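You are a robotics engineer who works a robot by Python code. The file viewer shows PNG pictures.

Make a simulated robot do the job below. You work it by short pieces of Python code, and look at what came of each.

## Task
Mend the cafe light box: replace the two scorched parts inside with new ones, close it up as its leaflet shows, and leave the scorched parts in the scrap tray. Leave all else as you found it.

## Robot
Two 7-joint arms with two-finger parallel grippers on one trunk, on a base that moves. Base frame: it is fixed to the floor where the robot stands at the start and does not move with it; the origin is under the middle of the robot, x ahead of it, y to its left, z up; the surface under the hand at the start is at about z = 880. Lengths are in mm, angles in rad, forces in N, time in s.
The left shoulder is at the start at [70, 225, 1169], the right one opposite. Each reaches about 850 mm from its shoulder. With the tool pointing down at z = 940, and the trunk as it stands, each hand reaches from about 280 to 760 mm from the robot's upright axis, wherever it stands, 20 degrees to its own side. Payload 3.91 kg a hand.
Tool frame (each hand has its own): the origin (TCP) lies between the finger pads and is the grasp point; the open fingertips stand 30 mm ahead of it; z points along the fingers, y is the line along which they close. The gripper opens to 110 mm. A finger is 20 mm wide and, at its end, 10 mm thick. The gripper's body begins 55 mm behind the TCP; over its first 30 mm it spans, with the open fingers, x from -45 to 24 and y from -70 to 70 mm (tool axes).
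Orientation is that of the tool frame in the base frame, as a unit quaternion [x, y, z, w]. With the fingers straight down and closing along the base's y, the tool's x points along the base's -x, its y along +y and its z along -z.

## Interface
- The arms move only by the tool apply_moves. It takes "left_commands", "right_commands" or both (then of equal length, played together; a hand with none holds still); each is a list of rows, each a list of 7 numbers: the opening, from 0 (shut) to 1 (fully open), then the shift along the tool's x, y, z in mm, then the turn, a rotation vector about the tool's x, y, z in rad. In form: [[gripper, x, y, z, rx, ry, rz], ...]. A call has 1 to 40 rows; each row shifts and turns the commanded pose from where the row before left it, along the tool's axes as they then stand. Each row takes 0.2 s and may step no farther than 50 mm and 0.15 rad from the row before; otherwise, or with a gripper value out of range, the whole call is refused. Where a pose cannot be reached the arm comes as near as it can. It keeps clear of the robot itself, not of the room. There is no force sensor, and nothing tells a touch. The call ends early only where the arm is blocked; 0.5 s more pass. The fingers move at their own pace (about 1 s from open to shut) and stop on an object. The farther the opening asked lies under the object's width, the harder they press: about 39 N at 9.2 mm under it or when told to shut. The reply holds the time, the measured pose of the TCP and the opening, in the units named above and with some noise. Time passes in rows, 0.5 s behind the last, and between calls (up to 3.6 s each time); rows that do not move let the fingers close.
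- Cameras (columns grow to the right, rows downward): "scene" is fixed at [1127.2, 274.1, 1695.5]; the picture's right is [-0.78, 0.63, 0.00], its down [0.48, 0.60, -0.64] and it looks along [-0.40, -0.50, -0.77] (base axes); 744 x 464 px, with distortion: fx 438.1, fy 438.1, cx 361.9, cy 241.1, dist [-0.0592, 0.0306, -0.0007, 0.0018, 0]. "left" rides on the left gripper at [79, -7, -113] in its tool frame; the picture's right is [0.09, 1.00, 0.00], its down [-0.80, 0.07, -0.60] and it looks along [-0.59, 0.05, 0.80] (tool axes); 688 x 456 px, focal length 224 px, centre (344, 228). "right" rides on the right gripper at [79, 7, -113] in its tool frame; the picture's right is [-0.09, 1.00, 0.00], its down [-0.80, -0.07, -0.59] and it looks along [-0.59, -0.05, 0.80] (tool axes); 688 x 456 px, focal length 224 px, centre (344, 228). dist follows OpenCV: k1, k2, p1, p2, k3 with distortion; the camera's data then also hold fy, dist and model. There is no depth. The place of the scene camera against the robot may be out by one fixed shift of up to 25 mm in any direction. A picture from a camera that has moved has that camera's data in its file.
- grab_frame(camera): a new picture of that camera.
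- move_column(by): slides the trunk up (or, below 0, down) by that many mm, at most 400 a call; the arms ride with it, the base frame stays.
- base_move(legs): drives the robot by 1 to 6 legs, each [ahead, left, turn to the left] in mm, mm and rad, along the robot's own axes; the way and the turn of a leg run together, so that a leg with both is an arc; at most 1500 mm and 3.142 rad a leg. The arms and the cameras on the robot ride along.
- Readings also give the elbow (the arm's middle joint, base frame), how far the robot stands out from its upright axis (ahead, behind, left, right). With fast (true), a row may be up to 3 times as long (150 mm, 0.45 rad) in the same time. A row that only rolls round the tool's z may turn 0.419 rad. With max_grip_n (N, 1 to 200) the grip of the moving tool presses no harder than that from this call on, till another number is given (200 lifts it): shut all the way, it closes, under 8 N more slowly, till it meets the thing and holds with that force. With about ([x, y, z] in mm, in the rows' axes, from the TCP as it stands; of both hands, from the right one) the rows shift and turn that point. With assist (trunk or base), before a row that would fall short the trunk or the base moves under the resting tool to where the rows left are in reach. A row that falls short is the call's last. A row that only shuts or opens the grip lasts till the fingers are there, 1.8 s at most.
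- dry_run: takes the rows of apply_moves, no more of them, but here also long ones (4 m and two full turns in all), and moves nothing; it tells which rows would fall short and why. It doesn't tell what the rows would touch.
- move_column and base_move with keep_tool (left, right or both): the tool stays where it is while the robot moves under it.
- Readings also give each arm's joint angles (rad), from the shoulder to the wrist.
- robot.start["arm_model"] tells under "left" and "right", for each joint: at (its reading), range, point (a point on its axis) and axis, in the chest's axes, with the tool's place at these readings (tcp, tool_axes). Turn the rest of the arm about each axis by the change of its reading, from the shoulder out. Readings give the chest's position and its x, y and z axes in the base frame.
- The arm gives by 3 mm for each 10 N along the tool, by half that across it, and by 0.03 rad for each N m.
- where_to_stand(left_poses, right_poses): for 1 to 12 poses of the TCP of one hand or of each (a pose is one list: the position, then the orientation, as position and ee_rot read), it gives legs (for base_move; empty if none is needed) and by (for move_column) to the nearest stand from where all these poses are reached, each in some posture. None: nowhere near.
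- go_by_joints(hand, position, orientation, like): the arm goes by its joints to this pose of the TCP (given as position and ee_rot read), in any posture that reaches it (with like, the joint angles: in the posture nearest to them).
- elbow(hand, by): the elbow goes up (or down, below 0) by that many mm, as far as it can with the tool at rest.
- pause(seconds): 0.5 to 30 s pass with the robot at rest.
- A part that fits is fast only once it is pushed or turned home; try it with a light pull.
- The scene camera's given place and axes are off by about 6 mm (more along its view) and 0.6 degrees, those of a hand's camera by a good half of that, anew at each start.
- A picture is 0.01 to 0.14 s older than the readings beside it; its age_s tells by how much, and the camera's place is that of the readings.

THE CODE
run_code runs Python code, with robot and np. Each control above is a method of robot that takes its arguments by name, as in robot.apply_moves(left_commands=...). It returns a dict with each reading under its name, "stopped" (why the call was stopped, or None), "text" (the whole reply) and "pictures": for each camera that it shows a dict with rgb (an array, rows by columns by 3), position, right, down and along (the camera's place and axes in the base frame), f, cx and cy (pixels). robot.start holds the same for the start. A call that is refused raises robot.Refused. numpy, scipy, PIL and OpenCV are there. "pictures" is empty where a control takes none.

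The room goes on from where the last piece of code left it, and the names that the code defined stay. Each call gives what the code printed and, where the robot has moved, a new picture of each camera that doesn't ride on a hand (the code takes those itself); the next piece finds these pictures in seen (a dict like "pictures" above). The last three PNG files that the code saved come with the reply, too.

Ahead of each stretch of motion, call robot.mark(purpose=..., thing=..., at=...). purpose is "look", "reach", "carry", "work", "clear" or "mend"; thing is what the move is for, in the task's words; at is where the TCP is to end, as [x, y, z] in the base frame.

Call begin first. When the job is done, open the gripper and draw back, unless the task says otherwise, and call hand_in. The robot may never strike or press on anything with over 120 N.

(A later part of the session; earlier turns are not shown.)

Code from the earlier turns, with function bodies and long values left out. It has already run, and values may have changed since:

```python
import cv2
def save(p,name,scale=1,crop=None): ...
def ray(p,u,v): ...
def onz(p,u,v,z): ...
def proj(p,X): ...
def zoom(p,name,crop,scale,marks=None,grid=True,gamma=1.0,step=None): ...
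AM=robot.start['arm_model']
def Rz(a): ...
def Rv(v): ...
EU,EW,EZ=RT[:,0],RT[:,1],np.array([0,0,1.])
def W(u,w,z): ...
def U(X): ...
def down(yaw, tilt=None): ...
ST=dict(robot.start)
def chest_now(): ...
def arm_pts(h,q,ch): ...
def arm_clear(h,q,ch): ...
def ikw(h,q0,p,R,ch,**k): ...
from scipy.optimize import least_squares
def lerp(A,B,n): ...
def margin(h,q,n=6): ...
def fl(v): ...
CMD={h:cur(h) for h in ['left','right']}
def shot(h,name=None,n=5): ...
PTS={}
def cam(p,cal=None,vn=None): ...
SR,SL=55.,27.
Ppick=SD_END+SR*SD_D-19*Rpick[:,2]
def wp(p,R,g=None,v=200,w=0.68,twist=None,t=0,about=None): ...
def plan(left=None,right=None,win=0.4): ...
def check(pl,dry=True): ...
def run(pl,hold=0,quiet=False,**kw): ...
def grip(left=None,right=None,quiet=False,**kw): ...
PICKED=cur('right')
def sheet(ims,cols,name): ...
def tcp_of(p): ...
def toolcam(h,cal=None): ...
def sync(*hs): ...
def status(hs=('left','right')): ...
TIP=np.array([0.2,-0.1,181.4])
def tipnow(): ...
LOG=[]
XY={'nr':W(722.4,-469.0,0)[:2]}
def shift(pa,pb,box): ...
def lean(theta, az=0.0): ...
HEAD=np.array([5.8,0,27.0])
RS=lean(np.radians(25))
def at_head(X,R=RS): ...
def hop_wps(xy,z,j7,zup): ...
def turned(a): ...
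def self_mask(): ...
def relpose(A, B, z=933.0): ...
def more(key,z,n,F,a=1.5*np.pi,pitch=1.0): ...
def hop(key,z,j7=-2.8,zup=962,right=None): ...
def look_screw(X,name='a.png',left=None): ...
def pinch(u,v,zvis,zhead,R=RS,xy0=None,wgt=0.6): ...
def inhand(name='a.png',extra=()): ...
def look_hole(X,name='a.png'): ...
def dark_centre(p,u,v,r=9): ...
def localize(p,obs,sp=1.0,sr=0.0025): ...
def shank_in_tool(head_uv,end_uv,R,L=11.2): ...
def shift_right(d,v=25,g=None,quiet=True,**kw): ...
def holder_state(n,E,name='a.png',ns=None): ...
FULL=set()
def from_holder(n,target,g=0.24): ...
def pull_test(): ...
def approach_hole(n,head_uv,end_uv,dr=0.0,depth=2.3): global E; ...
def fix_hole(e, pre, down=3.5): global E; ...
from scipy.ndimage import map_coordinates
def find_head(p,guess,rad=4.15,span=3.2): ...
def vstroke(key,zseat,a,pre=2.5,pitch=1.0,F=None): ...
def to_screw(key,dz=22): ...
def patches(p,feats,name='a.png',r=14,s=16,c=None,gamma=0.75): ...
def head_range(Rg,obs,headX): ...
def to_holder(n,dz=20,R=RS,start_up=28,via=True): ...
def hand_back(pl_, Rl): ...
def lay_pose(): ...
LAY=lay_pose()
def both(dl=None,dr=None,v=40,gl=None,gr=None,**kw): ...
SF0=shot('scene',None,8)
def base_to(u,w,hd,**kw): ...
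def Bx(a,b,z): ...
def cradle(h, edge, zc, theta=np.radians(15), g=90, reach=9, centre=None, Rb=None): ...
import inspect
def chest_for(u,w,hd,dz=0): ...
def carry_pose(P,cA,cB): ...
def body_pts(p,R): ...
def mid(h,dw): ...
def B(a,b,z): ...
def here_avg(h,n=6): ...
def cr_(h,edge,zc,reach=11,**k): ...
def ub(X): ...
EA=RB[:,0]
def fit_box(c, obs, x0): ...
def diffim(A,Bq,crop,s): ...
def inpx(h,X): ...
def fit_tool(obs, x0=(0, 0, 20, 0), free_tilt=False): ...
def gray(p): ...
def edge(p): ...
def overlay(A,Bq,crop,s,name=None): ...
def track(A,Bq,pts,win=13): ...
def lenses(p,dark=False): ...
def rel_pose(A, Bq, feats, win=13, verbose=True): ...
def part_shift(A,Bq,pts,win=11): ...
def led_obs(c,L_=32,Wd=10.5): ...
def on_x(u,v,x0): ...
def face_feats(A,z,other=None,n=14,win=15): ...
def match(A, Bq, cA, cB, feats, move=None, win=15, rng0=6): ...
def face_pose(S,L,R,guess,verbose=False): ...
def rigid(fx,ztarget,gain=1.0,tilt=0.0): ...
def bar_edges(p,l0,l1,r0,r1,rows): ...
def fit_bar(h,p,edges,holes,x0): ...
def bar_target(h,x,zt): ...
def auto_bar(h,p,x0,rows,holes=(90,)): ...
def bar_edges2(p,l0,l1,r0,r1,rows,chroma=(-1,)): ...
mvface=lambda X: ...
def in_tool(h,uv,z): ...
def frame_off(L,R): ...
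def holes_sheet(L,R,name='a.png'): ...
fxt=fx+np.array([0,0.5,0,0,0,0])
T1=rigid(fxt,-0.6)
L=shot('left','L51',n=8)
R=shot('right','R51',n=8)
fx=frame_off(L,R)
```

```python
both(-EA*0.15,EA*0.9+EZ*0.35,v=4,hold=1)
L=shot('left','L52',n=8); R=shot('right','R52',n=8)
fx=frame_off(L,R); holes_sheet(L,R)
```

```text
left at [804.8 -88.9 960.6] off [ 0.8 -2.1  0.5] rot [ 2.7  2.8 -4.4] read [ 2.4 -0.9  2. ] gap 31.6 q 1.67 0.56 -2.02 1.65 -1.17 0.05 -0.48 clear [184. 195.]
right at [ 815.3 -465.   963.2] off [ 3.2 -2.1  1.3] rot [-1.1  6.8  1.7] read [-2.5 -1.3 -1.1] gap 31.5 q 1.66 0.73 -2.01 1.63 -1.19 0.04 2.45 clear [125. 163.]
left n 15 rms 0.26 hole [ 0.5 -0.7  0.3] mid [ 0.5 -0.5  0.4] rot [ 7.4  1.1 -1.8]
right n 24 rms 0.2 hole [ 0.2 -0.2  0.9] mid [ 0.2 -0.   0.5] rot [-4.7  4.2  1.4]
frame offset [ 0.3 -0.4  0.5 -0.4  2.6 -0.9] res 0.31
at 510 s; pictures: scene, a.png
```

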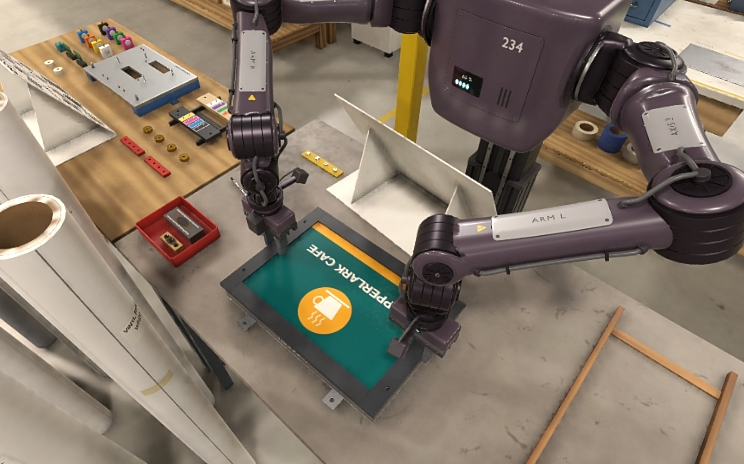

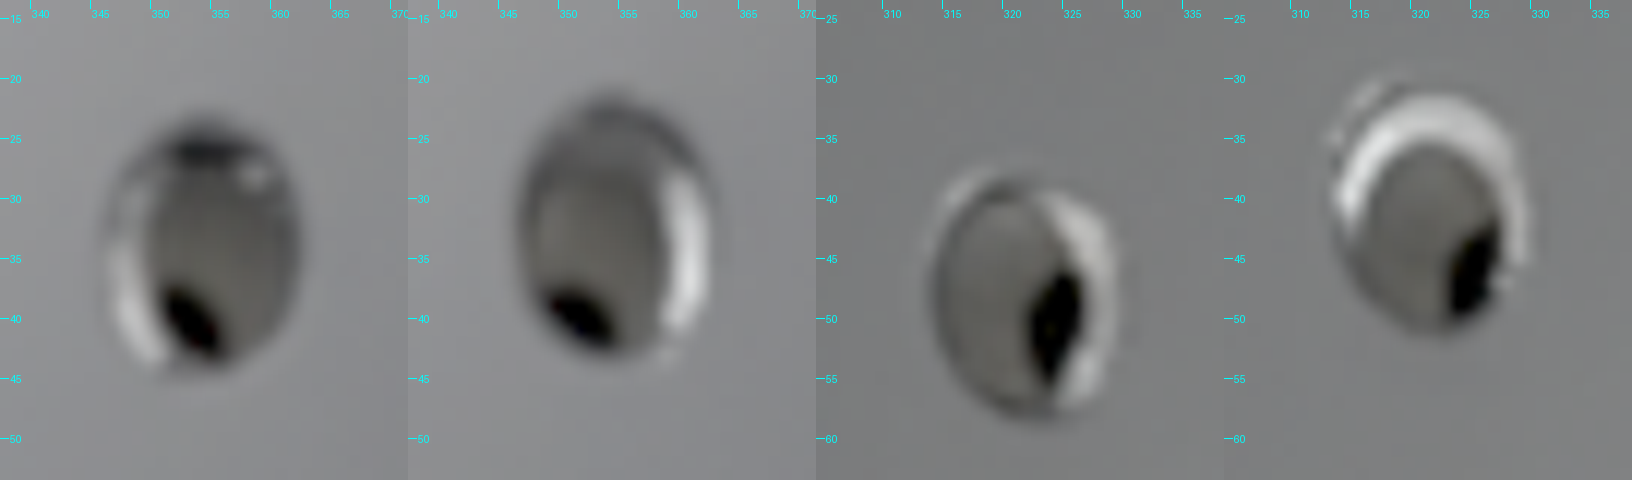

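```python
D=Rz(0.005)
run(plan(left=[wp(CMD['left'][0]-EA*0.65,D@CMD['left'][1],v=3)],right=[wp(CMD['right'][0]+EA*0.35,D@CMD['right'][1],v=3)]),hold=1)
L=shot('left','L53',n=8); R=shot('right','R53',n=8)
fx=frame_off(L,R); holes_sheet(L,R)
```

```text
left at [804.7 -88.9 960.5] off [ 1.3 -2.2  0.5] rot [ 2.4  2.1 -8.7] read [ 2.4 -0.8  2.1] gap 31.6 q 1.67 0.56 -2.02 1.65 -1.17 0.05 -0.48 clear [184. 195.]
right at [ 815.4 -465.   963.2] off [ 3.  -2.1  1.3] rot [-0.9  6.4 -2.6] read [-2.4 -1.2 -1.1] gap 31.5 q 1.66 0.73 -2.01 1.63 -1.19 0.04 2.45 clear [125. 164.]
left n 15 rms 0.27 hole [ 0.4 -0.6  0.3] mid [ 0.4 -0.5  0.4] rot [ 7.1  0.6 -1.3]
right n 24 rms 0.19 hole [ 0.3 -0.2  0.9] mid [ 0.3 -0.   0.5] rot [-4.7  4.   2.1]
frame offset [ 0.3 -0.4  0.5 -0.4  2.3 -0.3] res 0.32
at 511 s; pictures: scene, a.png
```

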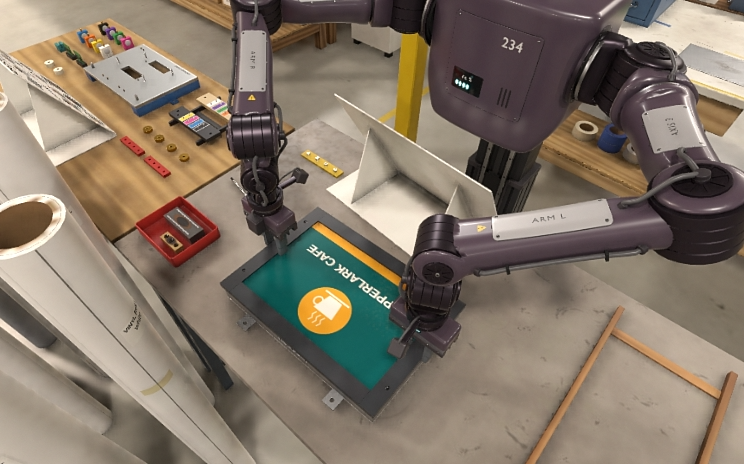

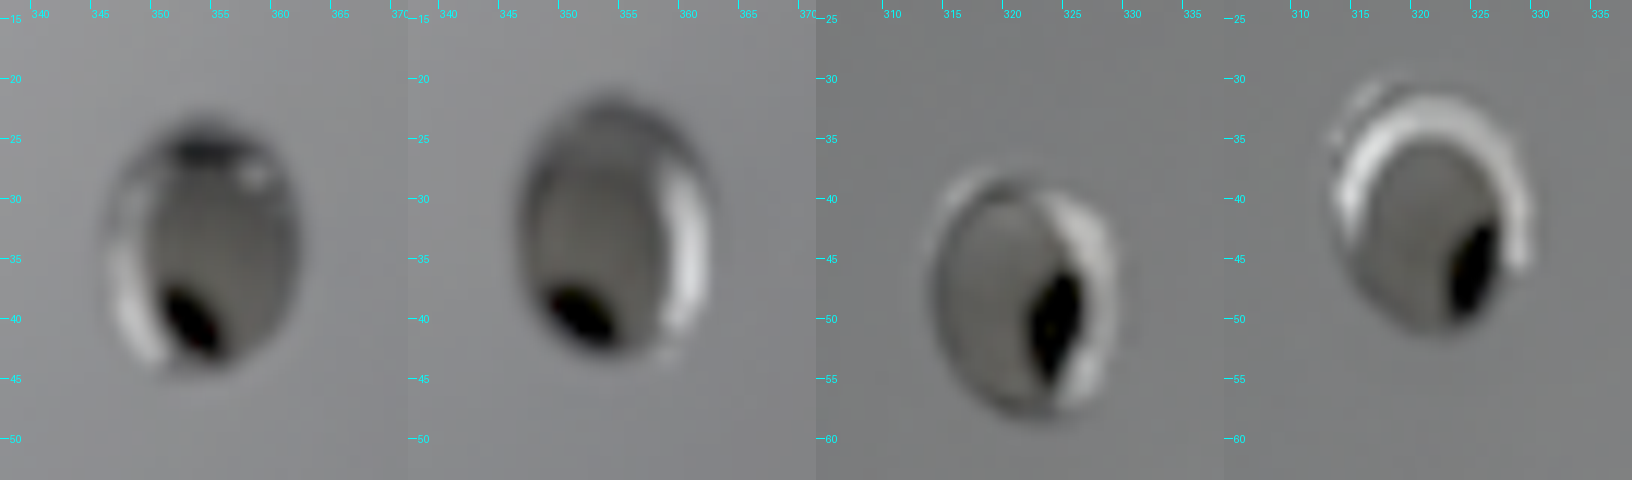

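```python
robot.mark(purpose='clear',thing='frame',at=fl(CMD['right'][0]+EZ*50))
grip(left=0.42,right=0.42)
L=shot('left','L54',n=8); R=shot('right','R54',n=8); S=shot('scene','S54',n=8)
holes_sheet(L,R)
sheet([diffim(S,SF0,(205,190,485,435),3.4),zoom(S,None,(205,190,485,435),3.4)],2,'b.png')
print(HEAD, {k:U(v) if len(v)==3 else v for k,v in XY.items()}, FULL)
```

```text
left at [805.  -88.3 960.5] off [ 1.6 -1.6  0.5] rot [ 4.5  5.  -4.1] read [ 0.9 -0.7  1.6] gap 45.4 q 1.67 0.56 -2.02 1.65 -1.17 0.05 -0.47 clear [185. 196.]
right at [ 815.  -464.6  962.4] off [ 2.5 -1.7  0.5] rot [ 4.5 -0.3  4.7] read [ 0.4  0.8 -0.5] gap 46.7 q 1.66 0.73 -2.01 1.63 -1.18 0.04 2.44 clear [125. 164.]
[ 5.8  0.  27. ] {'nr': array([ 794.1, -332.4]), 'fr': array([ 969.9, -298.1]), 'nl': array([720.7,  43.1]), 'fl': array([897.5,  76.9])} {'y2', 'y4', 'y3', 'y1'}
at 511 s; pictures: scene, a.png, b.png
```

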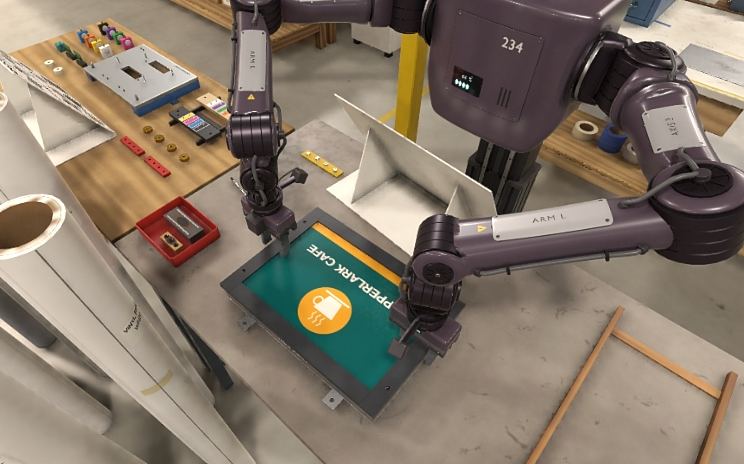

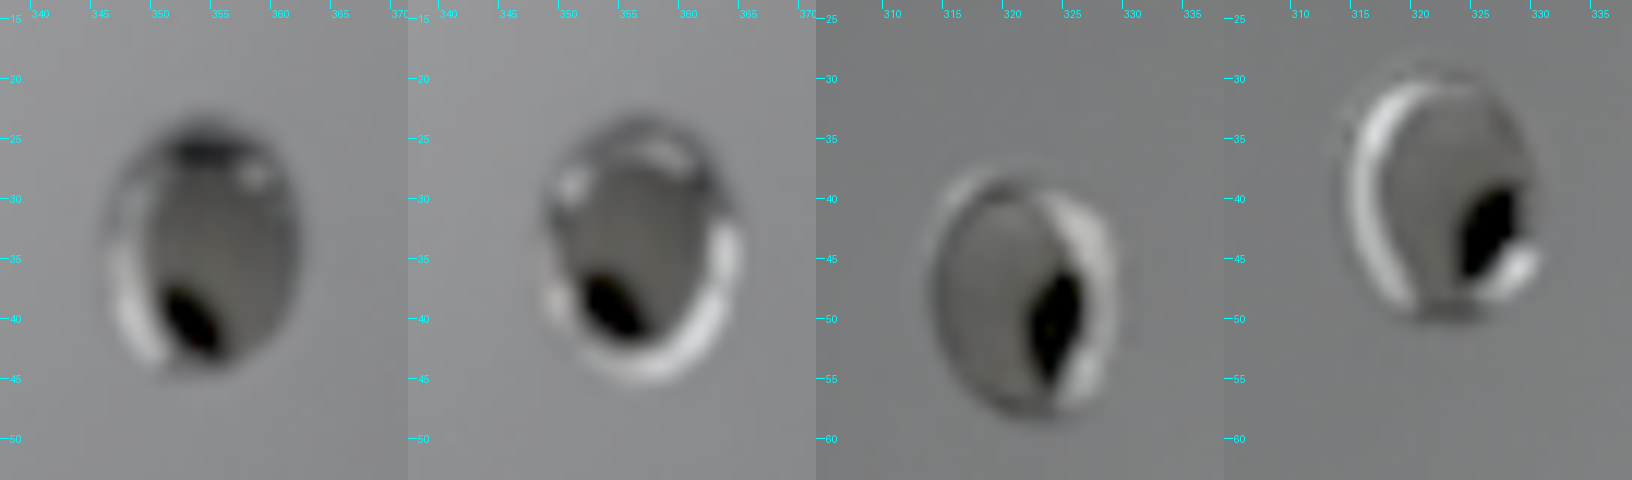

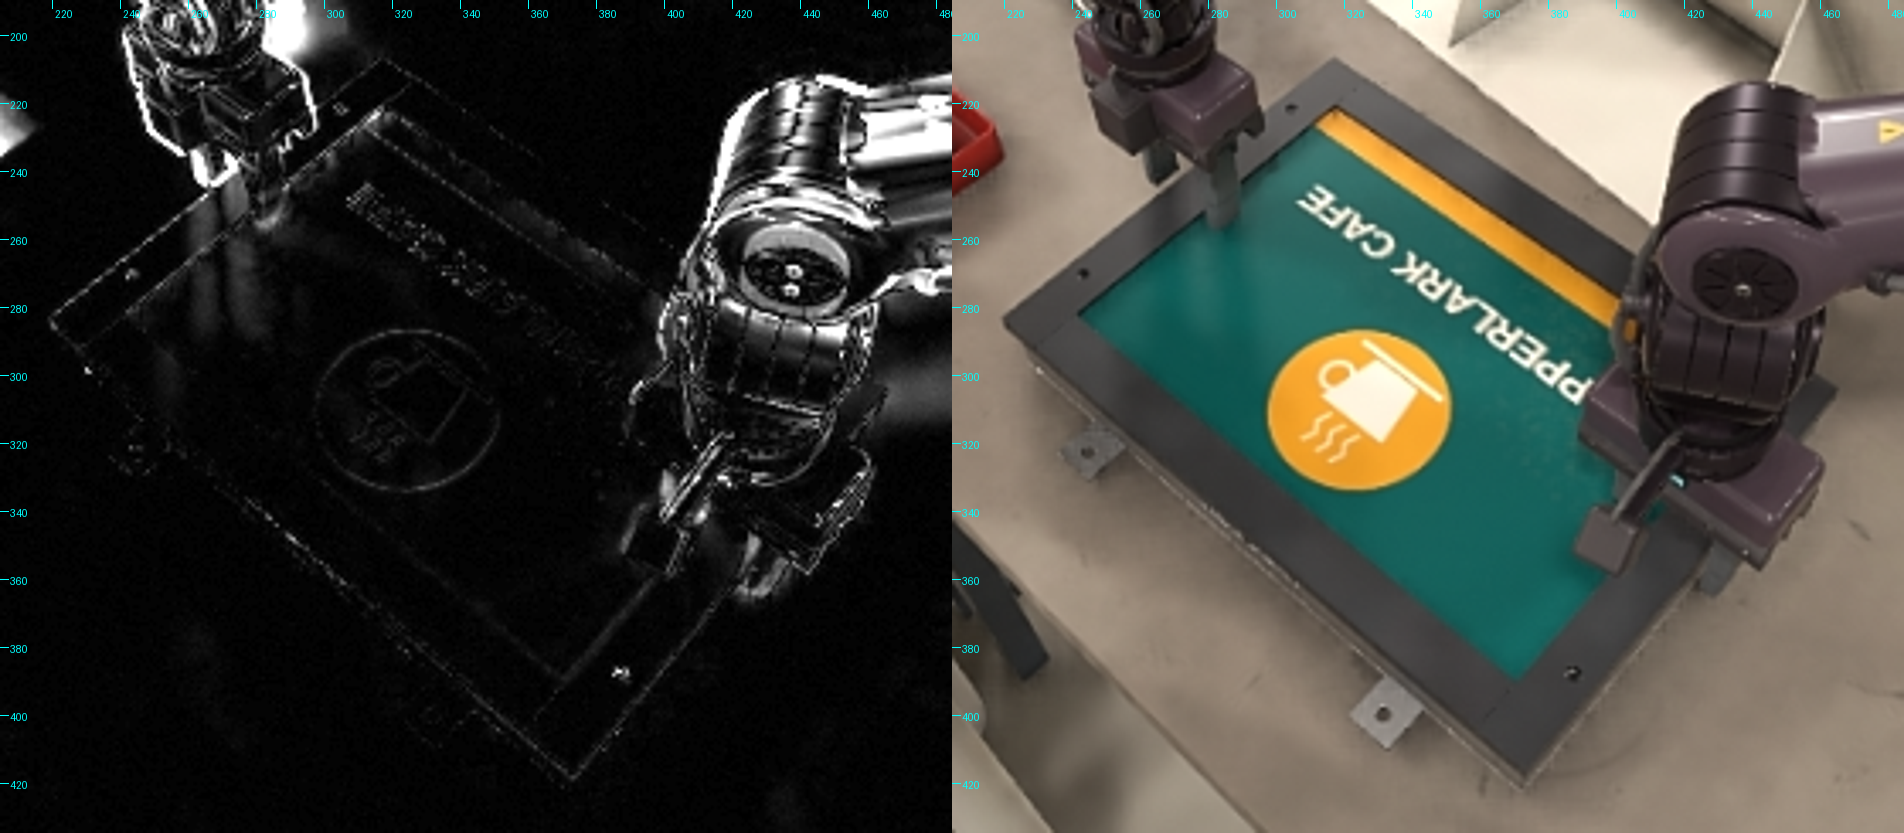

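```python
print(TIP, U(Ppick), U(PICKED[0]), U(LAY[0]) if isinstance(LAY,tuple) else LAY)
print({k:U(PTS[k]) for k in ('y1','y2','y3','y4')})
```

```text
[  0.2  -0.1 181.4] [ 743.7 -625.7  913.3] [ 745.7 -624.5  912.7] [ 745.3 -625.7  914. ]
{'y1': array([ 510.1, -680.6,  886.4]), 'y2': array([ 510.5, -645.5,  886.4]), 'y3': array([ 510.9, -610.9,  886.4]), 'y4': array([ 511.5, -576.1,  886.4])}
at 511 s; pictures: none, as the robot has not moved
```

```python
print([(t,round(x[2],1),round(l,3)) for t,x,l in LOG]); print(SR,SL,U(chest_now()[0]),AM['left']['range'])
q0=np.array(ST['left_joint angles'])
def reach_left(ch,key):
    q=q0.copy(); pn,Rn=arm_pts('left',q,ch)[1:]; best=None
    for dz in (0,25):
        tgt=np.r_[XY[key],938+181.4+dz]; q=q0.copy()
        for pp,RR in lerp((pn,Rn),(tgt,down(-np.pi/2)),10): q,e1,e2=ikw('left',q,pp,RR,ch)
        m=margin('left',q) if e1<1 and e2<0.01 else -e1/100; c=min(arm_clear('left',q,ch))
        best=(m,c) if best is None else (min(best[0],m),min(best[1],c))
    return '%5.2f/%3.0f'%best
for (u,w,hd,dz) in [(317.3,-238.3,9.9,0),(317.3,-238.3,9.9,100),(320,-300,10,0),(320,-300,10,100),(320,-340,10,0),(320,-340,10,100),(320,-300,2,0),(320,-300,2,100),(320,-380,15,100),(305,-370,-5,0)]:
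    ch=chest_for(u,w,np.radians(hd),dz); print((u,w,hd,dz),{k:reach_left(ch,k) for k in ('nl','fl','nr','fr')})
```

```text
[('nr2', np.float64(940.1), np.float64(-0.002)), ('nr3', np.float64(940.9), np.float64(0.003)), ('nr4', np.float64(942.3), np.float64(0.005)), ('nr5', np.float64(941.8), np.float64(0.006)), ('fr1', np.float64(939.0), np.float64(0.003)), ('fr2', np.float64(939.8), np.float64(0.008)), ('fr3', np.float64(940.4), np.float64(-0.006)), ('fr4', np.float64(941.2), np.float64(0.002)), ('fr5', np.float64(942.0), np.float64(0.004)), ('fr6', np.float64(941.6), np.float64(0.0)), ('fl1', np.float64(939.3), np.float64(-0.001)), ('fl2', np.float64(940.4), np.float64(-0.0)), ('fl3', np.float64(940.0), np.float64(0.001)), ('fl4', np.float64(941.9), np.float64(0.009)), ('fl5', np.float64(942.3), np.float64(-0.009)), ('fl6', np.float64(943.2), np.float64(0.005)), ('fl7', np.float64(944.8), np.float64(0.004)), ('fl8', np.float64(944.0), np.float64(0.001)), ('fr7', np.float64(942.7), np.float64(0.003)), ('fr2', np.float64(943.9), np.float64(0.004)), ('nr6', np.float64(943.2), np.float64(0.001)), ('nr2', np.float64(942.7), np.float64(0.004)), ('nl1', np.float64(939.1), np.float64(0.006)), ('nl2', np.float64(938.8), np.float64(-0.002)), ('nl3', np.float64(941.0), np.float64(0.003)), ('nl4', np.float64(941.5), np.float64(0.007)), ('nl5', np.float64(942.7), np.float64(0.006)), ('nl6', np.float64(946.7), np.float64(0.001)), ('nl', np.float64(944.0), np.float64(0.007)), ('nl', np.float64(942.5), np.float64(-0.0))]
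55.0 27.0 [ 327.3 -241.6 1321.9] [[-1.15192, 2.96706], [-0.40143, 2.56563], [-2.56563, 2.56563], [0.03491, 2.51327], [-1.46608, 1.46608], [-2.00713, 2.00713], [-3.00197, 3.00197]]
(317.3, -238.3, 9.9, 0) {'nl': ' 0.00/ 72', 'fl': ' 0.00/205', 'nr': '-0.20/ 98', 'fr': '-0.65/140'}
(317.3, -238.3, 9.9, 100) {'nl': ' 0.03/ 72', 'fl': ' 0.03/247', 'nr': '-0.20/ 98', 'fr': '-0.99/219'}
(320, -300, 10, 0) {'nl': ' 0.00/ 72', 'fl': ' 0.00/183', 'nr': ' 0.00/105', 'fr': '-0.36/145'}
(320, -300, 10, 100) {'nl': ' 0.03/ 72', 'fl': ' 0.04/247', 'nr': ' 0.00/105', 'fr': '-0.70/235'}
(320, -340, 10, 0) {'nl': ' 0.00/ 72', 'fl': ' 0.00/174', 'nr': ' 0.00/105', 'fr': '-0.19/148'}
(320, -340, 10, 100) {'nl': ' 0.03/ 72', 'fl': ' 0.05/242', 'nr': ' 0.00/105', 'fr': '-0.43/216'}
(320, -300, 2, 0) {'nl': ' 0.00/ 72', 'fl': ' 0.00/169', 'nr': ' 0.00/105', 'fr': '-0.10/143'}
(320, -300, 2, 100) {'nl': ' 0.01/ 72', 'fl': ' 0.05/244', 'nr': ' 0.00/105', 'fr': '-0.11/216'}
(320, -380, 15, 100) {'nl': ' 0.04/ 72', 'fl': ' 0.06/237', 'nr': ' 0.00/105', 'fr': '-0.48/242'}
(305, -370, -5, 0) {'nl': '-0.70/ 98', 'fl': ' 0.00/156', 'nr': ' 0.00/105', 'fr': ' 0.00/144'}
at 511 s; pictures: none, as the robot has not moved
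```

```python
sync('left','right')
Y=PTS['y1']; HZ=893.0
PARK=(W(800,110,1080),down(-np.pi/2-0.5))
pl=plan(left=[wp(CMD['left'][0]+EZ*35,CMD['left'][1],v=90),wp(*PARK,v=150,g=0.52)],
        right=[wp(CMD['right'][0]+EZ*35,CMD['right'][1],v=90),wp(*at_head(W(660,-640,975)),v=220,g=0.24),wp(*at_head(np.r_[Y[:2],0]+W(20,0,945)),v=200),wp(*at_head(np.r_[Y[:2],HZ+18]),v=110)])
check(pl); print([U(p[0]).round().tolist() for p in pl['right'][0]]); print(pl['right'][1][:6],pl['left'][1][:6])
```

```text
left n=22 err [0. 0.] minclear [182.  187.6]  1.93  1.08 -1.98  1.70 -1.47  0.16  0.10 elbow [ 545.  239. 1370.] clear arm 217 hand 271
right n=22 err [0.1 0. ] minclear [125.8 106.6]  1.79  2.13 -2.16  1.91 -1.33  0.18 -0.23 elbow [ 251. -728. 1279.] clear arm 158 hand 132
every row is in reach
[[815.0, -465.0, 967.0], [815.0, -465.0, 979.0], [812.0, -468.0, 992.0], [803.0, -478.0, 998.0], [791.0, -493.0, 998.0], [778.0, -507.0, 998.0], [766.0, -522.0, 999.0], [753.0, -537.0, 999.0], [741.0, -551.0, 1000.0], [728.0, -566.0, 1000.0], [716.0, -581.0, 1000.0], [704.0, -595.0, 1001.0], [691.0, -610.0, 1001.0], [679.0, -624.0, 1001.0], [664.0, -639.0, 1001.0], [640.0, -652.0, 997.0], [606.0, -663.0, 989.0], [570.0, -674.0, 981.0], [540.0, -683.0, 971.0], [521.0, -687.0, 956.0], [513.0, -687.0, 943.0], [510.0, -687.0, 938.0]]
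[np.float64(0.42), np.float64(0.42), np.float64(0.42), np.float64(0.24), np.float64(0.24), np.float64(0.24)] [np.float64(0.42), np.float64(0.42), np.float64(0.42), np.float64(0.42), np.float64(0.42), np.float64(0.52)]
at 511 s; pictures: scene
```

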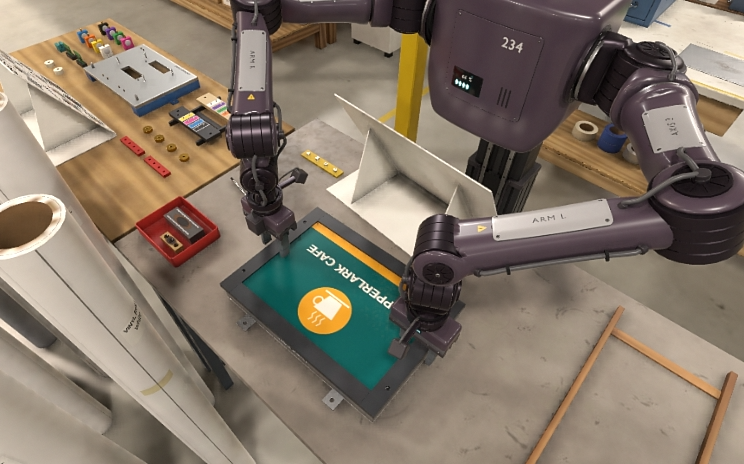

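```python
robot.mark(purpose='reach',thing='screw',at=fl(at_head(np.r_[Y[:2],HZ])[0]))
run(pl)
R=shot('right','R55',n=10); cr=cam(R)
zoom(R,'a.png',(304,130,384,265),12,[proj(cr,PTS[k]) for k in ('y1','y2','y3','y4')]+[proj(cr,PTS[k]+[0,0,6.6]) for k in ('y1','y2','y3','y4')],step=5,gamma=0.9)
save(R,'b.png',2)
```

```text
left at [ 800.7  107.5 1078.8] off [ 0.7 -2.5 -1.2] rot [ 1.8  3.1 -0. ] read [0.5 0.1 1.7] gap 56.5 q 2.01 1.04 -2.09 1.69 -1.42 0.20 0.11 clear [218. 271.]
right at [ 508.6 -684.8  939. ] off [-1.5  2.   1.1] rot [ 1.2 -1.  -7.9] read [ 0.5 -1.9 -2. ] gap 26.7 q 1.50 2.05 -2.02 1.95 -1.13 0.28 -0.15 clear [157. 131.]
at 516 s; pictures: scene, a.png, b.png
```

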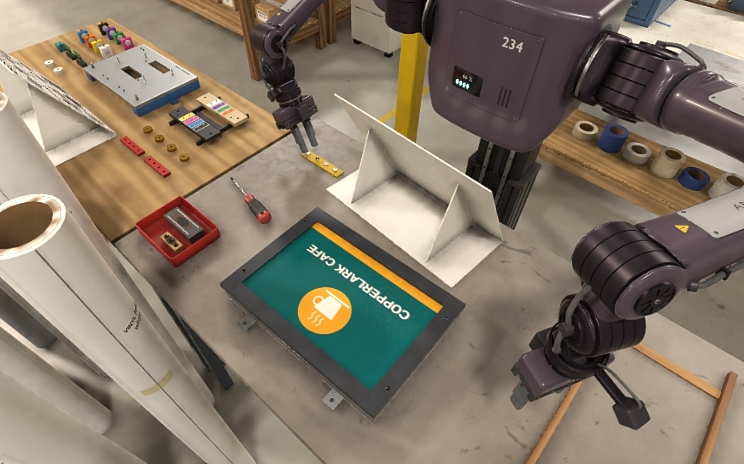

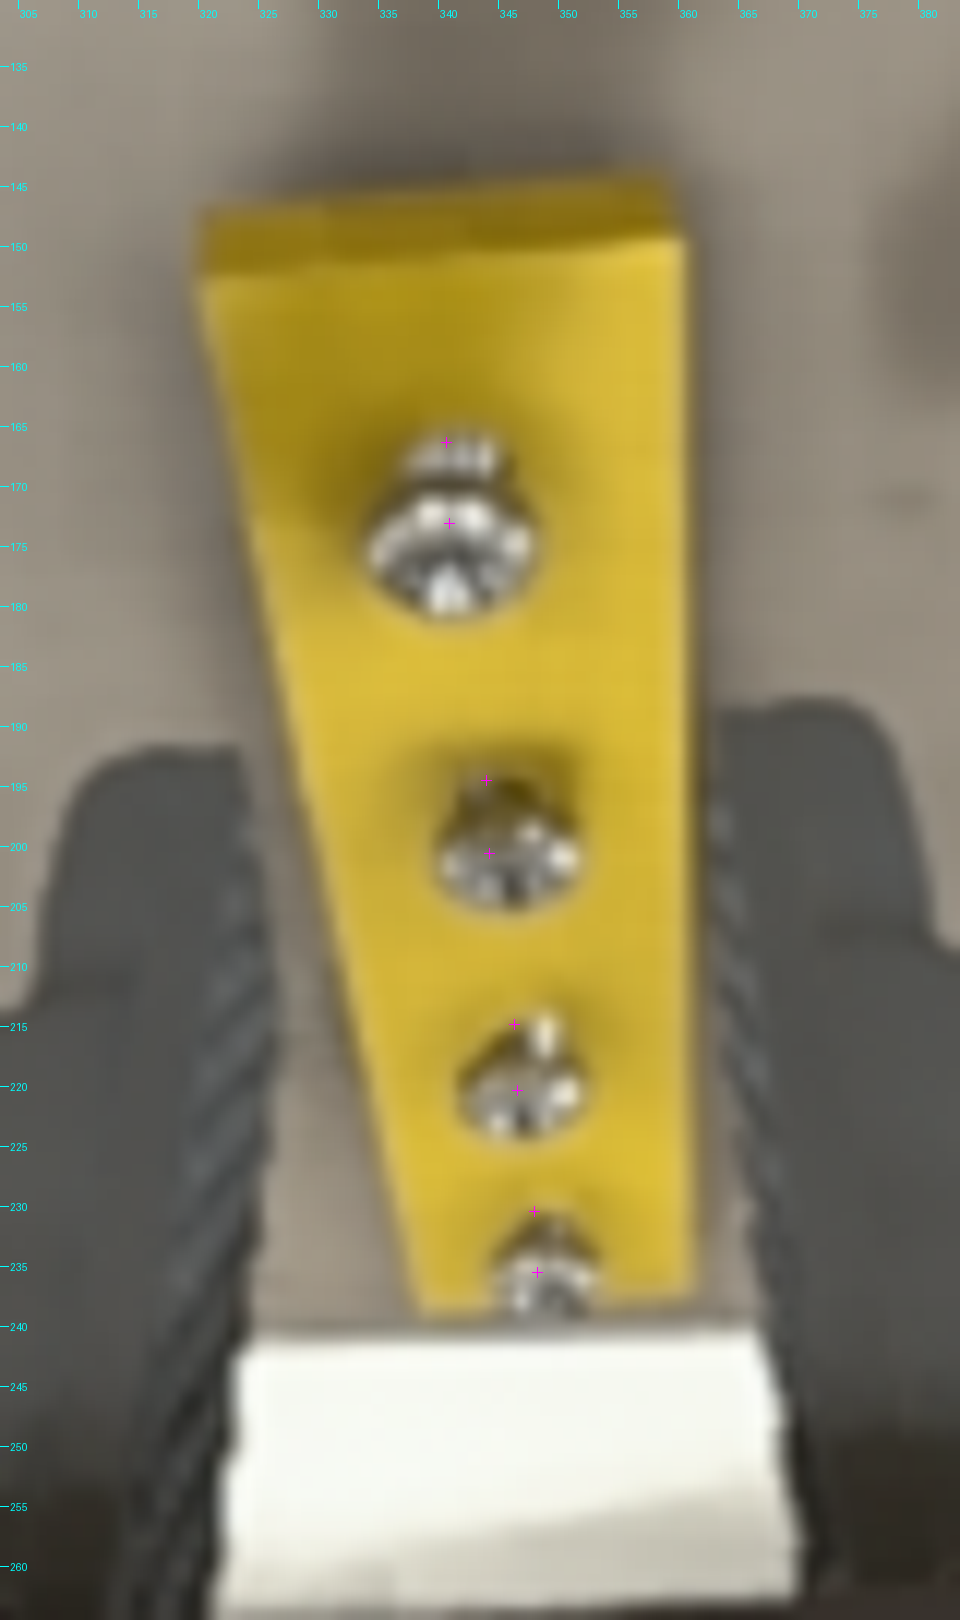

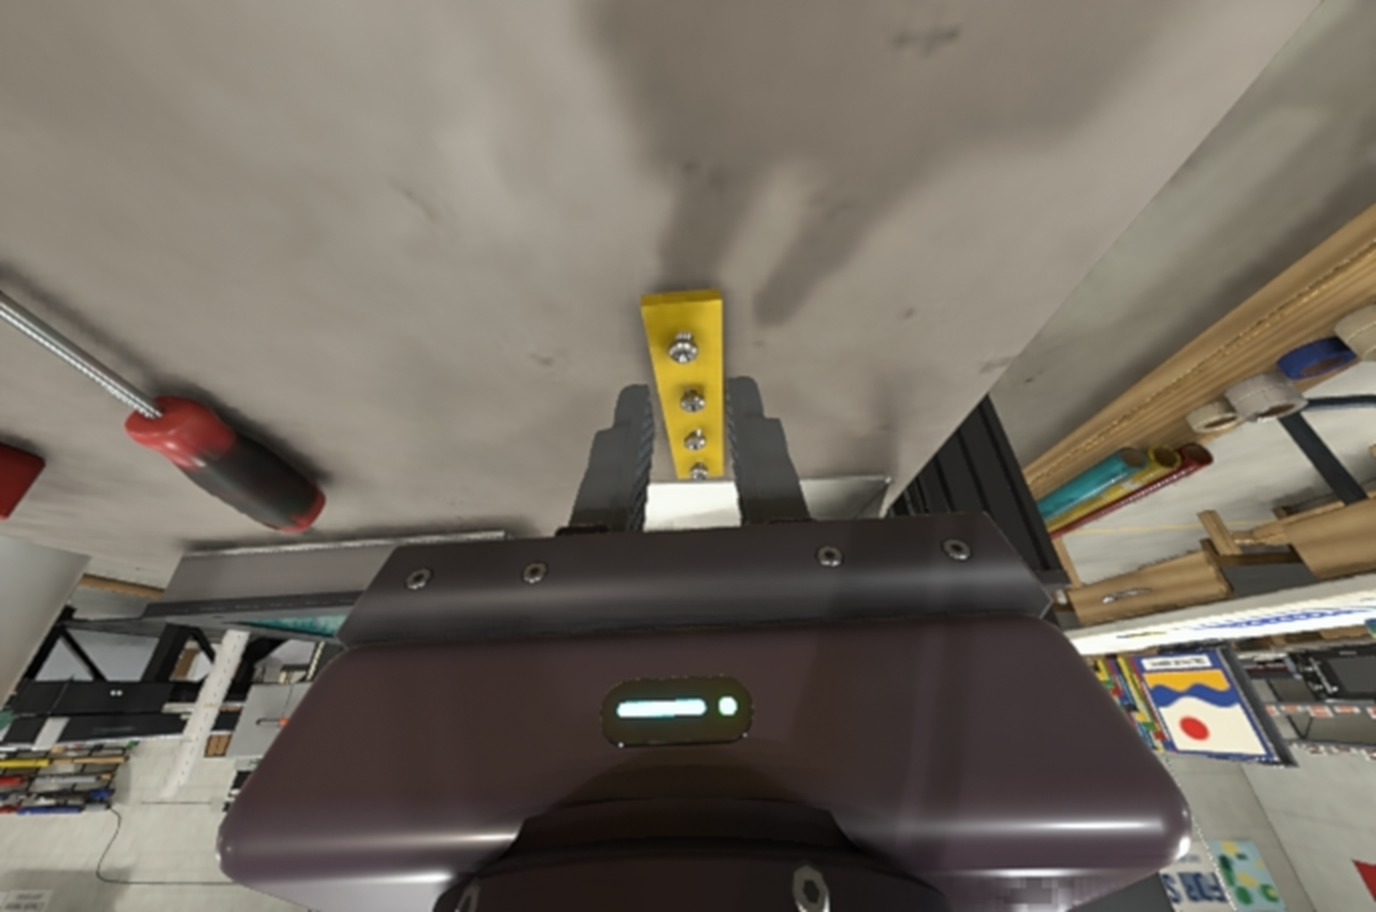

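```python
YC=np.mean([PTS[k] for k in ('y1','y2','y3','y4')],0); yd_=PTS['y4']-PTS['y1']; yd_[2]=0; yd_/=np.linalg.norm(yd_); yn_=np.cross(yd_,EZ)
ys=lambda X:np.array([(X-YC)@yn_,(X-YC)@yd_,X[2]]).round(2).tolist()
for z in (885.4,886.4,887.4): print(z,[ys(onz(cr,u,v,z)) for u,v in [(320.1,152.6),(360.7,149.4),(338.3,239.3),(361.2,237.8)]])
print('bottom',[ys(onz(cr,340,145.5,z)) for z in (880,881,882)])
print([ys(PTS[k]) for k in ('y1','y2','y3','y4')])
for z in (893,894,895): print('heads',z,[ys(onz(cr,u,v,z)) for u,v in [(341.1,175.3),(345.9,200.9),(347,220.4)]])
```

```text
885.4 [[13.38, -66.34, 885.4], [-15.12, -66.32, 885.4], [13.65, 76.36, 885.4], [-15.27, 76.13, 885.4]]
886.4 [[13.21, -67.27, 886.4], [-15.06, -67.24, 886.4], [13.48, 74.26, 886.4], [-15.21, 74.04, 886.4]]
887.4 [[13.05, -68.19, 887.4], [-14.99, -68.16, 887.4], [13.31, 72.17, 887.4], [-15.14, 71.95, 887.4]]
bottom [[-0.8, -66.4, 880.0], [-0.85, -67.28, 881.0], [-0.9, -68.16, 882.0]]
[[0.06, -52.33, 886.36], [-0.07, -17.26, 886.4], [-0.06, 17.38, 886.39], [0.06, 52.21, 886.38]]
heads 893 [[0.13, -49.99, 893.0], [-1.42, -16.65, 893.0], [-0.43, 17.42, 893.0]]
heads 894 [[0.06, -51.12, 894.0], [-1.46, -18.07, 894.0], [-0.49, 15.71, 894.0]]
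heads 895 [[0.0, -52.24, 895.0], [-1.51, -19.49, 895.0], [-0.54, 13.99, 895.0]]
at 516 s; pictures: none, as the robot has not moved
```

```python
YS=lambda a,b,z=886.4:np.r_[(YC+a*yn_+b*yd_)[:2],z]
def strip_loc(p,verbose=True):
    a=p['rgb'].astype(float); yel=((a[...,0]+a[...,1])/2-a[...,2])/((a[...,0]+a[...,1])/2+12); lum=np.log(a[...,:2].mean(2)+8)
    c=cam(p); tc=toolcam('right'); p0,R0=tcp_of(p); x=np.zeros(6); gap=ST['right_finger_gap']
    pj=lambda X,x:proj(tc,(np.atleast_2d(X)-(p0+x[:3]))@(Rv(x[3:]*1e-3)@R0))
    fin=[proj(tc,[[xx,s*(gap/2+yy),zz] for xx,yy,zz in ((10,-1,31),(10,12,31),(10,16,0),(10,16,-50),(-10,-1,-50),(-10,-1,31))]) for s in (-1,1)]
    m=np.zeros((456,688),np.uint8)
    for f_ in fin: cv2.fillConvexPoly(m,cv2.convexHull(f_.round().astype(np.int32)),1)
    m=cv2.dilate(m,np.ones((7,7),np.uint8)); m[255:]=1; m[:4]=1
    def step(img,c0,n,half):
        t=np.arange(-half,half+.01,0.25); pr=np.mean([map_coordinates(img,[c0[1]+t*n[1]+k*n[0],c0[0]+t*n[0]-k*n[1]],order=1) for k in (-1,0,1)],0)
        d=np.abs(np.diff(pr)); k=np.argmax(np.convolve(d,np.ones(5),'same')); lo,hi=max(0,k-5),min(len(d),k+6); tt=(t[1:]+t[:-1])/2
        return c0+n*(d[lo:hi]*tt[lo:hi]).sum()/d[lo:hi].sum(),d[lo:hi].sum()
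    for it,half in enumerate((4,2.5)):
        obs=[]
        for s in (-1,1):
            for b in np.arange(-66,68,5.):
                c0=pj(YS(14*s,b),x)
                if not(4<c0[1]<255) or m[int(c0[1]),int(c0[0])]: continue
                q,w=step(yel,c0,np.array([1.,0]),half)
                if w>0.25: obs.append((YS(14*s,-70),YS(14*s,70),q))
        n1=len(obs)
        for b,img,th in ((-70,lum,0.06),(70,yel,0.25)):
            for aa in (-11,-9,-7,-4,0,4,7,9,11):
                if b>0 and abs(aa)<9: continue
                c0=pj(YS(aa,b),x)
                if not(4<c0[1]<253) or m[int(c0[1]),int(c0[0])]: continue
                q,w=step(img,c0,np.array([0,1.]),min(half,2.5))
                if w>th: obs.append((YS(-14,b),YS(14,b),q))
        def f(x):
            r=[]
            for A_,B_,q in obs:
                a_,b_=pj([A_,B_],x); d=(b_-a_)/np.linalg.norm(b_-a_); r.append(((q-a_)[0]*d[1]-(q-a_)[1]*d[0])/0.25)
            return np.r_[r,x[:3]/1.5,x[3:]/2.0]
        s=least_squares(f,x,loss='soft_l1'); x=s.x
    if verbose: print('strip loc',U(x[:3]).round(2).tolist(),x[3:].round(1),'n',n1,len(obs)-n1,'rms',np.sqrt((s.fun**2).mean()).round(2))
    return p0+x[:3],Rv(x[3:]*1e-3)@R0
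def ray_at(pose,u,v,z,h='right'):
    o,d=ray(toolcam(h),u,v); o=pose[0]+pose[1]@o; d=pose[1]@d; return o+d*(z-o[2])/d[2]
pose=strip_loc(R); Xh=ray_at(pose,341.1,175.3,892.2); print('head',ys(Xh))
def go_head(pose,X,z=892.6):
    P,Rr=CMD['right']; e=np.r_[X[:2],z]-(pose[0]+pose[1]@HEAD); print('move',U(e))
    run(plan(right=[wp(P+e*[1,1,0.6],Rr,v=45),wp(P+e,Rr,v=25)],win=0.3),quiet=True)
assert abs(ys(Xh)[1]+52.4)<2.5 and abs(ys(Xh)[0])<2.5
go_head(pose,Xh)
R=shot('right','R56',n=8); pose=strip_loc(R); print('HEAD at',ys(pose[0]+pose[1]@HEAD))
zoom(R,'a.png',(304,140,384,235),12,[proj(toolcam('right'),HEAD)],step=5,gamma=0.9)
```

```text
strip loc [1.35, 7.02, -5.46] [-2.  -0.1  0.7] n 24 12 rms 1.89
head [1.08, -48.28, 892.2]
Traceback (most recent call last):
  File "code199", line 44, in <module>
    assert abs(ys(Xh)[1]+52.4)<2.5 and abs(ys(Xh)[0])<2.5
           ^^^^^^^^^^^^^^^^^^^^^^^^^^^^^^^^^^^^^^^^^^^^^^
AssertionError
at 516 s; pictures: none, as the robot has not moved
```

```python
src=inspect.getsource(strip_loc)
src=src.replace("for b,img,th in ((-70,lum,0.06),(70,yel,0.25)):","for b,img,th,zz in ((-70,yel,0.25,881.0),(70,yel,0.25,886.4)):").replace("c0=pj(YS(aa,b),x)","c0=pj(YS(aa,b,zz),x)").replace("obs.append((YS(-14,b),YS(14,b),q))","obs.append((YS(-14,b,zz),YS(14,b,zz),q))").replace("min(half,2.5)","half")
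exec(src)
pose=strip_loc(R); Xh=ray_at(pose,341.1,175.3,892.2); print('head',ys(Xh))
print([ys(ray_at(pose,u,v,886.4)) for u,v in [(320.1,152.6),(360.7,149.4),(338.3,239.3),(361.2,237.8)]])
```

```text
strip loc [1.28, 1.03, -4.33] [6.8 0.8 3.5] n 25 13 rms 1.68
head [1.18, -52.59, 892.2]
[[13.81, -69.91, 886.4], [-13.42, -69.99, 886.4], [13.74, 68.41, 886.4], [-14.12, 68.07, 886.4]]
at 516 s; pictures: none, as the robot has not moved
```

```python
def corner_loc(p,near,far=None,extra=(),sp=1.0):
    obs=[(YS(14,-70),near[0]),(YS(-14,-70),near[1])]+([(YS(14,70),far[0]),(YS(-14,70),far[1])] if far else [])+list(extra)
    p0,R0=tcp_of(p); pm=(p0+p['tcp'][0])/2; tc=toolcam('right'); X=np.array([o[0] for o in obs]); uv=np.array([o[1] for o in obs])
    s=least_squares(lambda x:np.r_[((proj(tc,(X-(pm+x[:3]))@(Rv(x[3:]*1e-3)@R0))-uv)/0.25).ravel(),x[:3]/np.array([2,2,0.9]),x[3:]/2.0],np.zeros(6))
    print('loc',U(pm+s.x[:3]-p0).round(1).tolist(),s.x[3:].round(1),'res px',(np.abs(s.fun[:-6]).max()*0.25).round(2)); return pm+s.x[:3],Rv(s.x[3:]*1e-3)@R0
pose=corner_loc(R,[(320.1,152.6),(360.7,149.4)],[(338.3,239.3),(361.2,237.8)]); Xh=ray_at(pose,341.1,175.3,892.2); print('head',ys(Xh))
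assert abs(ys(Xh)[1]+52.4)<2.5 and abs(ys(Xh)[0])<2.5
go_head(pose,Xh,892.5)
R=shot('right','R56',n=8); status(('right',))
zoom(R,'a.png',(304,135,384,262),12,[proj(toolcam('right'),HEAD)],step=5,gamma=0.9)
```

```text
loc [0.9, -1.6, -1.2] [ 0.  -0.   0.2] res px 0.17
head [1.07, -52.08, 892.2]
move [  1.5  -0.1 -18.4]
right at [ 509.3 -685.6  919.8] off [-2.3  1.3  0.3] rot [ 3.7 -0.7 -6. ] read [ 0.7 -2.8 -1.5] gap 26.7 q 1.49 2.01 -2.09 1.91 -1.06 0.28 -0.16 clear [159. 132.]
at 518 s; pictures: scene, a.png
```

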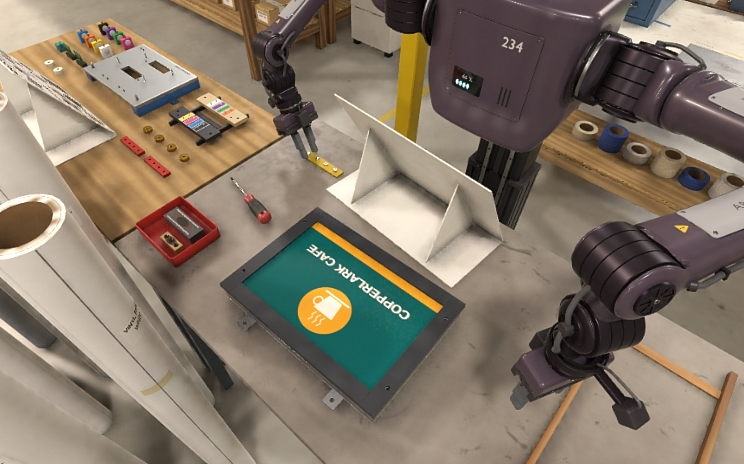

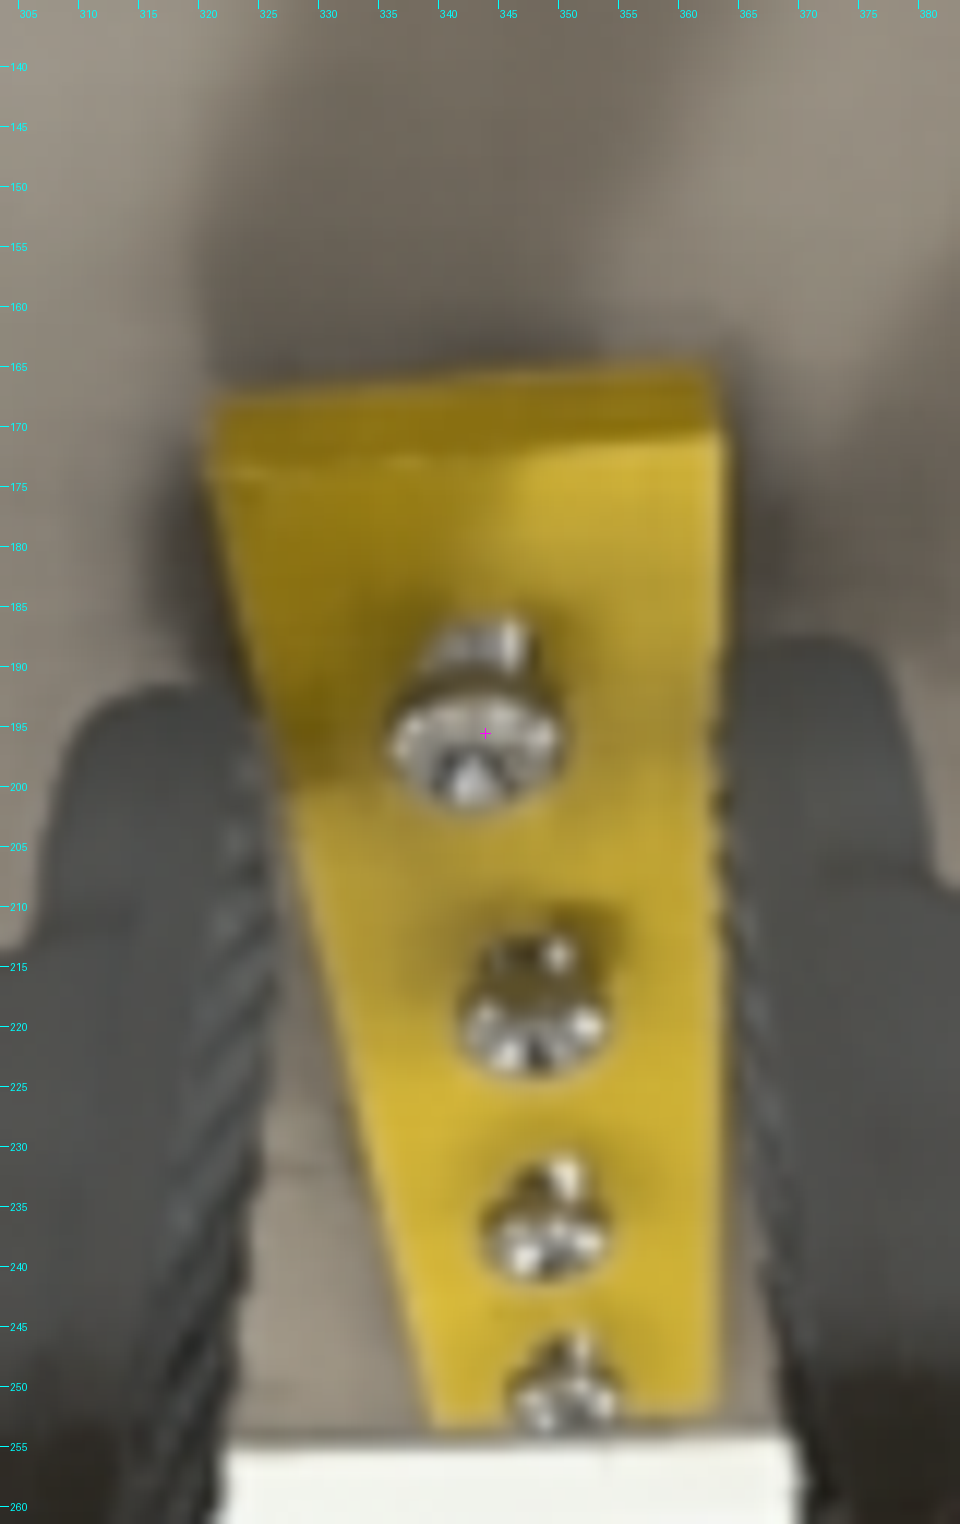

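```python
pose0=corner_loc(R,[(320.3,174),(363.9,170.7)],[(339.3,254),(363.2,252.6)]); Xh=ray_at(pose0,343.2,196.3,892.2); print('head',ys(Xh),'in tool',pose0[1].T@(Xh-pose0[0]))
grip(right=0)
R=shot('right','R57',n=8)
zoom(R,'a.png',(304,150,384,230),14,[proj(toolcam('right'),HEAD)],step=5,gamma=0.8)
```

```text
loc [0.9, -0.1, -2.0] [-1.  -0.2 -2.1] res px 0.37
head [0.77, -52.21, 892.2] in tool [ 6.1 -0.5 25.4]
right at [ 509.  -684.8  919.1] off [-2.6  2.1 -0.5] rot [ 0.1  2.9 -5.5] read [ 1.2 -1.8 -0.9] gap 9.5 q 1.49 2.00 -2.09 1.91 -1.06 0.28 -0.15 clear [159. 132.]
at 519 s; pictures: scene, a.png
```

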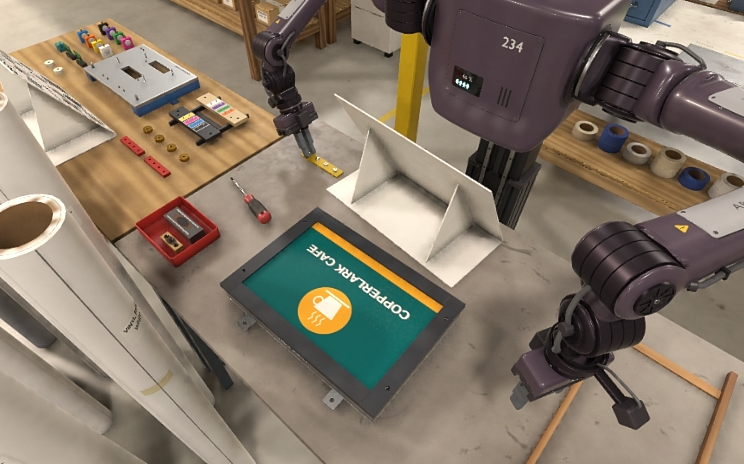

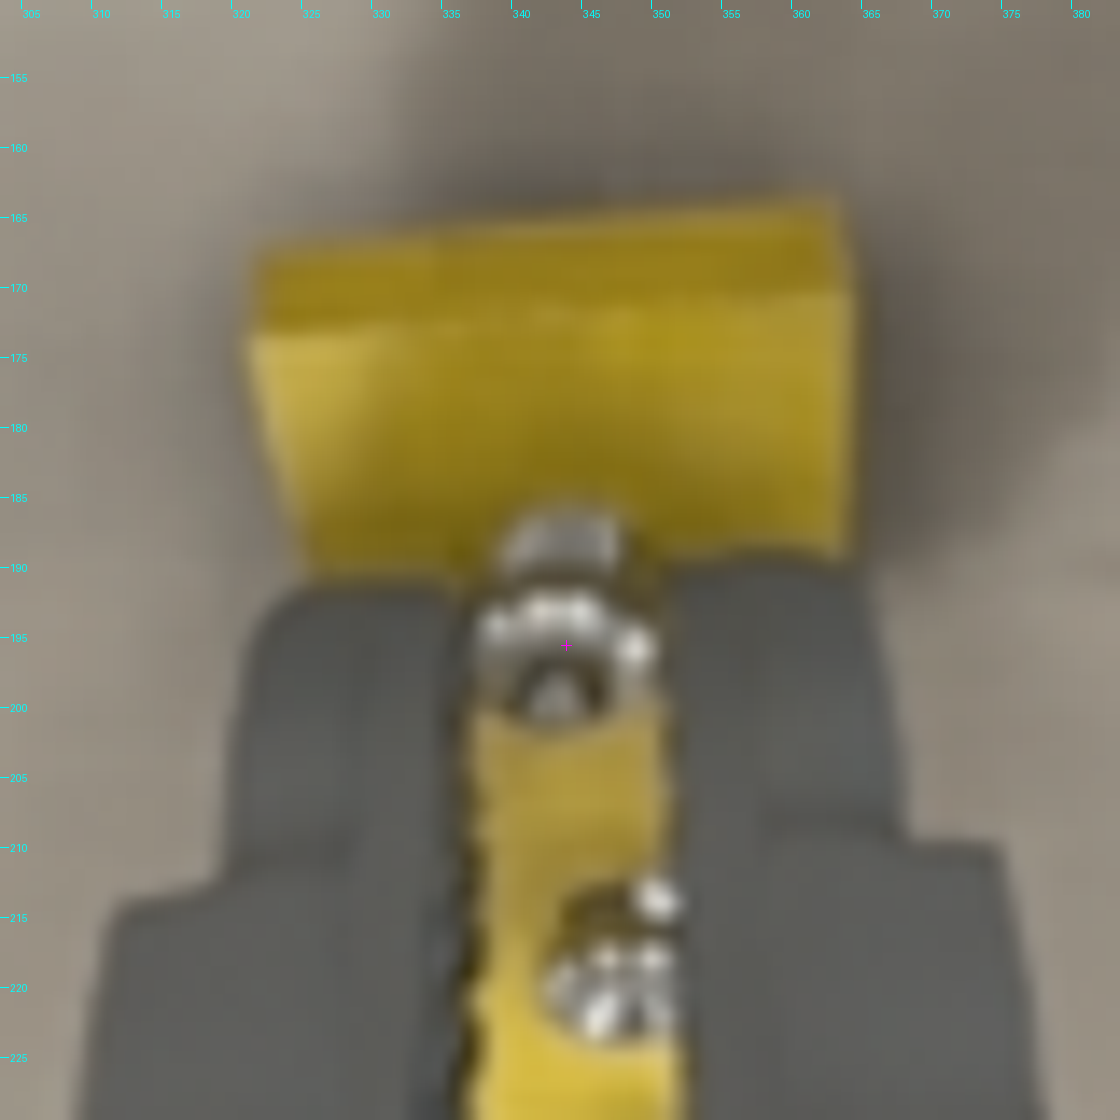

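```python
HT=pose0[1].T@(Xh-pose0[0]); HT[1]=-0.2
def to_frame(n,key,HT,gap=5.5):
    p,Rr=CMD['right']; Y=PTS[n]; X=np.r_[XY[key],936+11.2+gap]; ah=lambda X:(np.array(X,float)-RS@HT,RS)
    w=[wp(p+[0,0,24],Rr,v=60),wp(*ah(np.r_[Y[:2],0]+W(25,-35 if n in('y4','y3') else 0,948)),v=160),wp(*ah(W(660,-625,978)),v=220)]
    if key in('nl','fl'): w.append(wp(*ah(W(745 if key=='nl' else 760,-480,985)),v=230))
    return plan(right=w+[wp(*ah(X+W(6 if key[0]=='n' else 0,-22,24)),v=230),wp(*ah(X),v=70)])
pl=to_frame('y1','fl',HT); check(pl)
robot.mark(purpose='carry',thing='screw',at=fl(pl['right'][0][-1][0]-EZ*9))
run(pl); FULL.discard('y1')
```

```text
right n=24 err [0. 0.] minclear [94.8 97.6]  1.47 -0.23 -1.88  0.65 -0.95  0.42  1.01 elbow [ 675. -382. 1286.] clear arm 95 hand 249
every row is in reach
right at [896.2 -89.6 978.1] off [-0.4  0.3 -0.2] rot [-1.3 -2.4 -2.7] read [ 2.3  0.2 -1.1] gap 9.5 q 1.46 -0.21 -1.83 0.66 -0.97 0.36 0.98 clear [ 95. 253.]
at 525 s; pictures: scene
```

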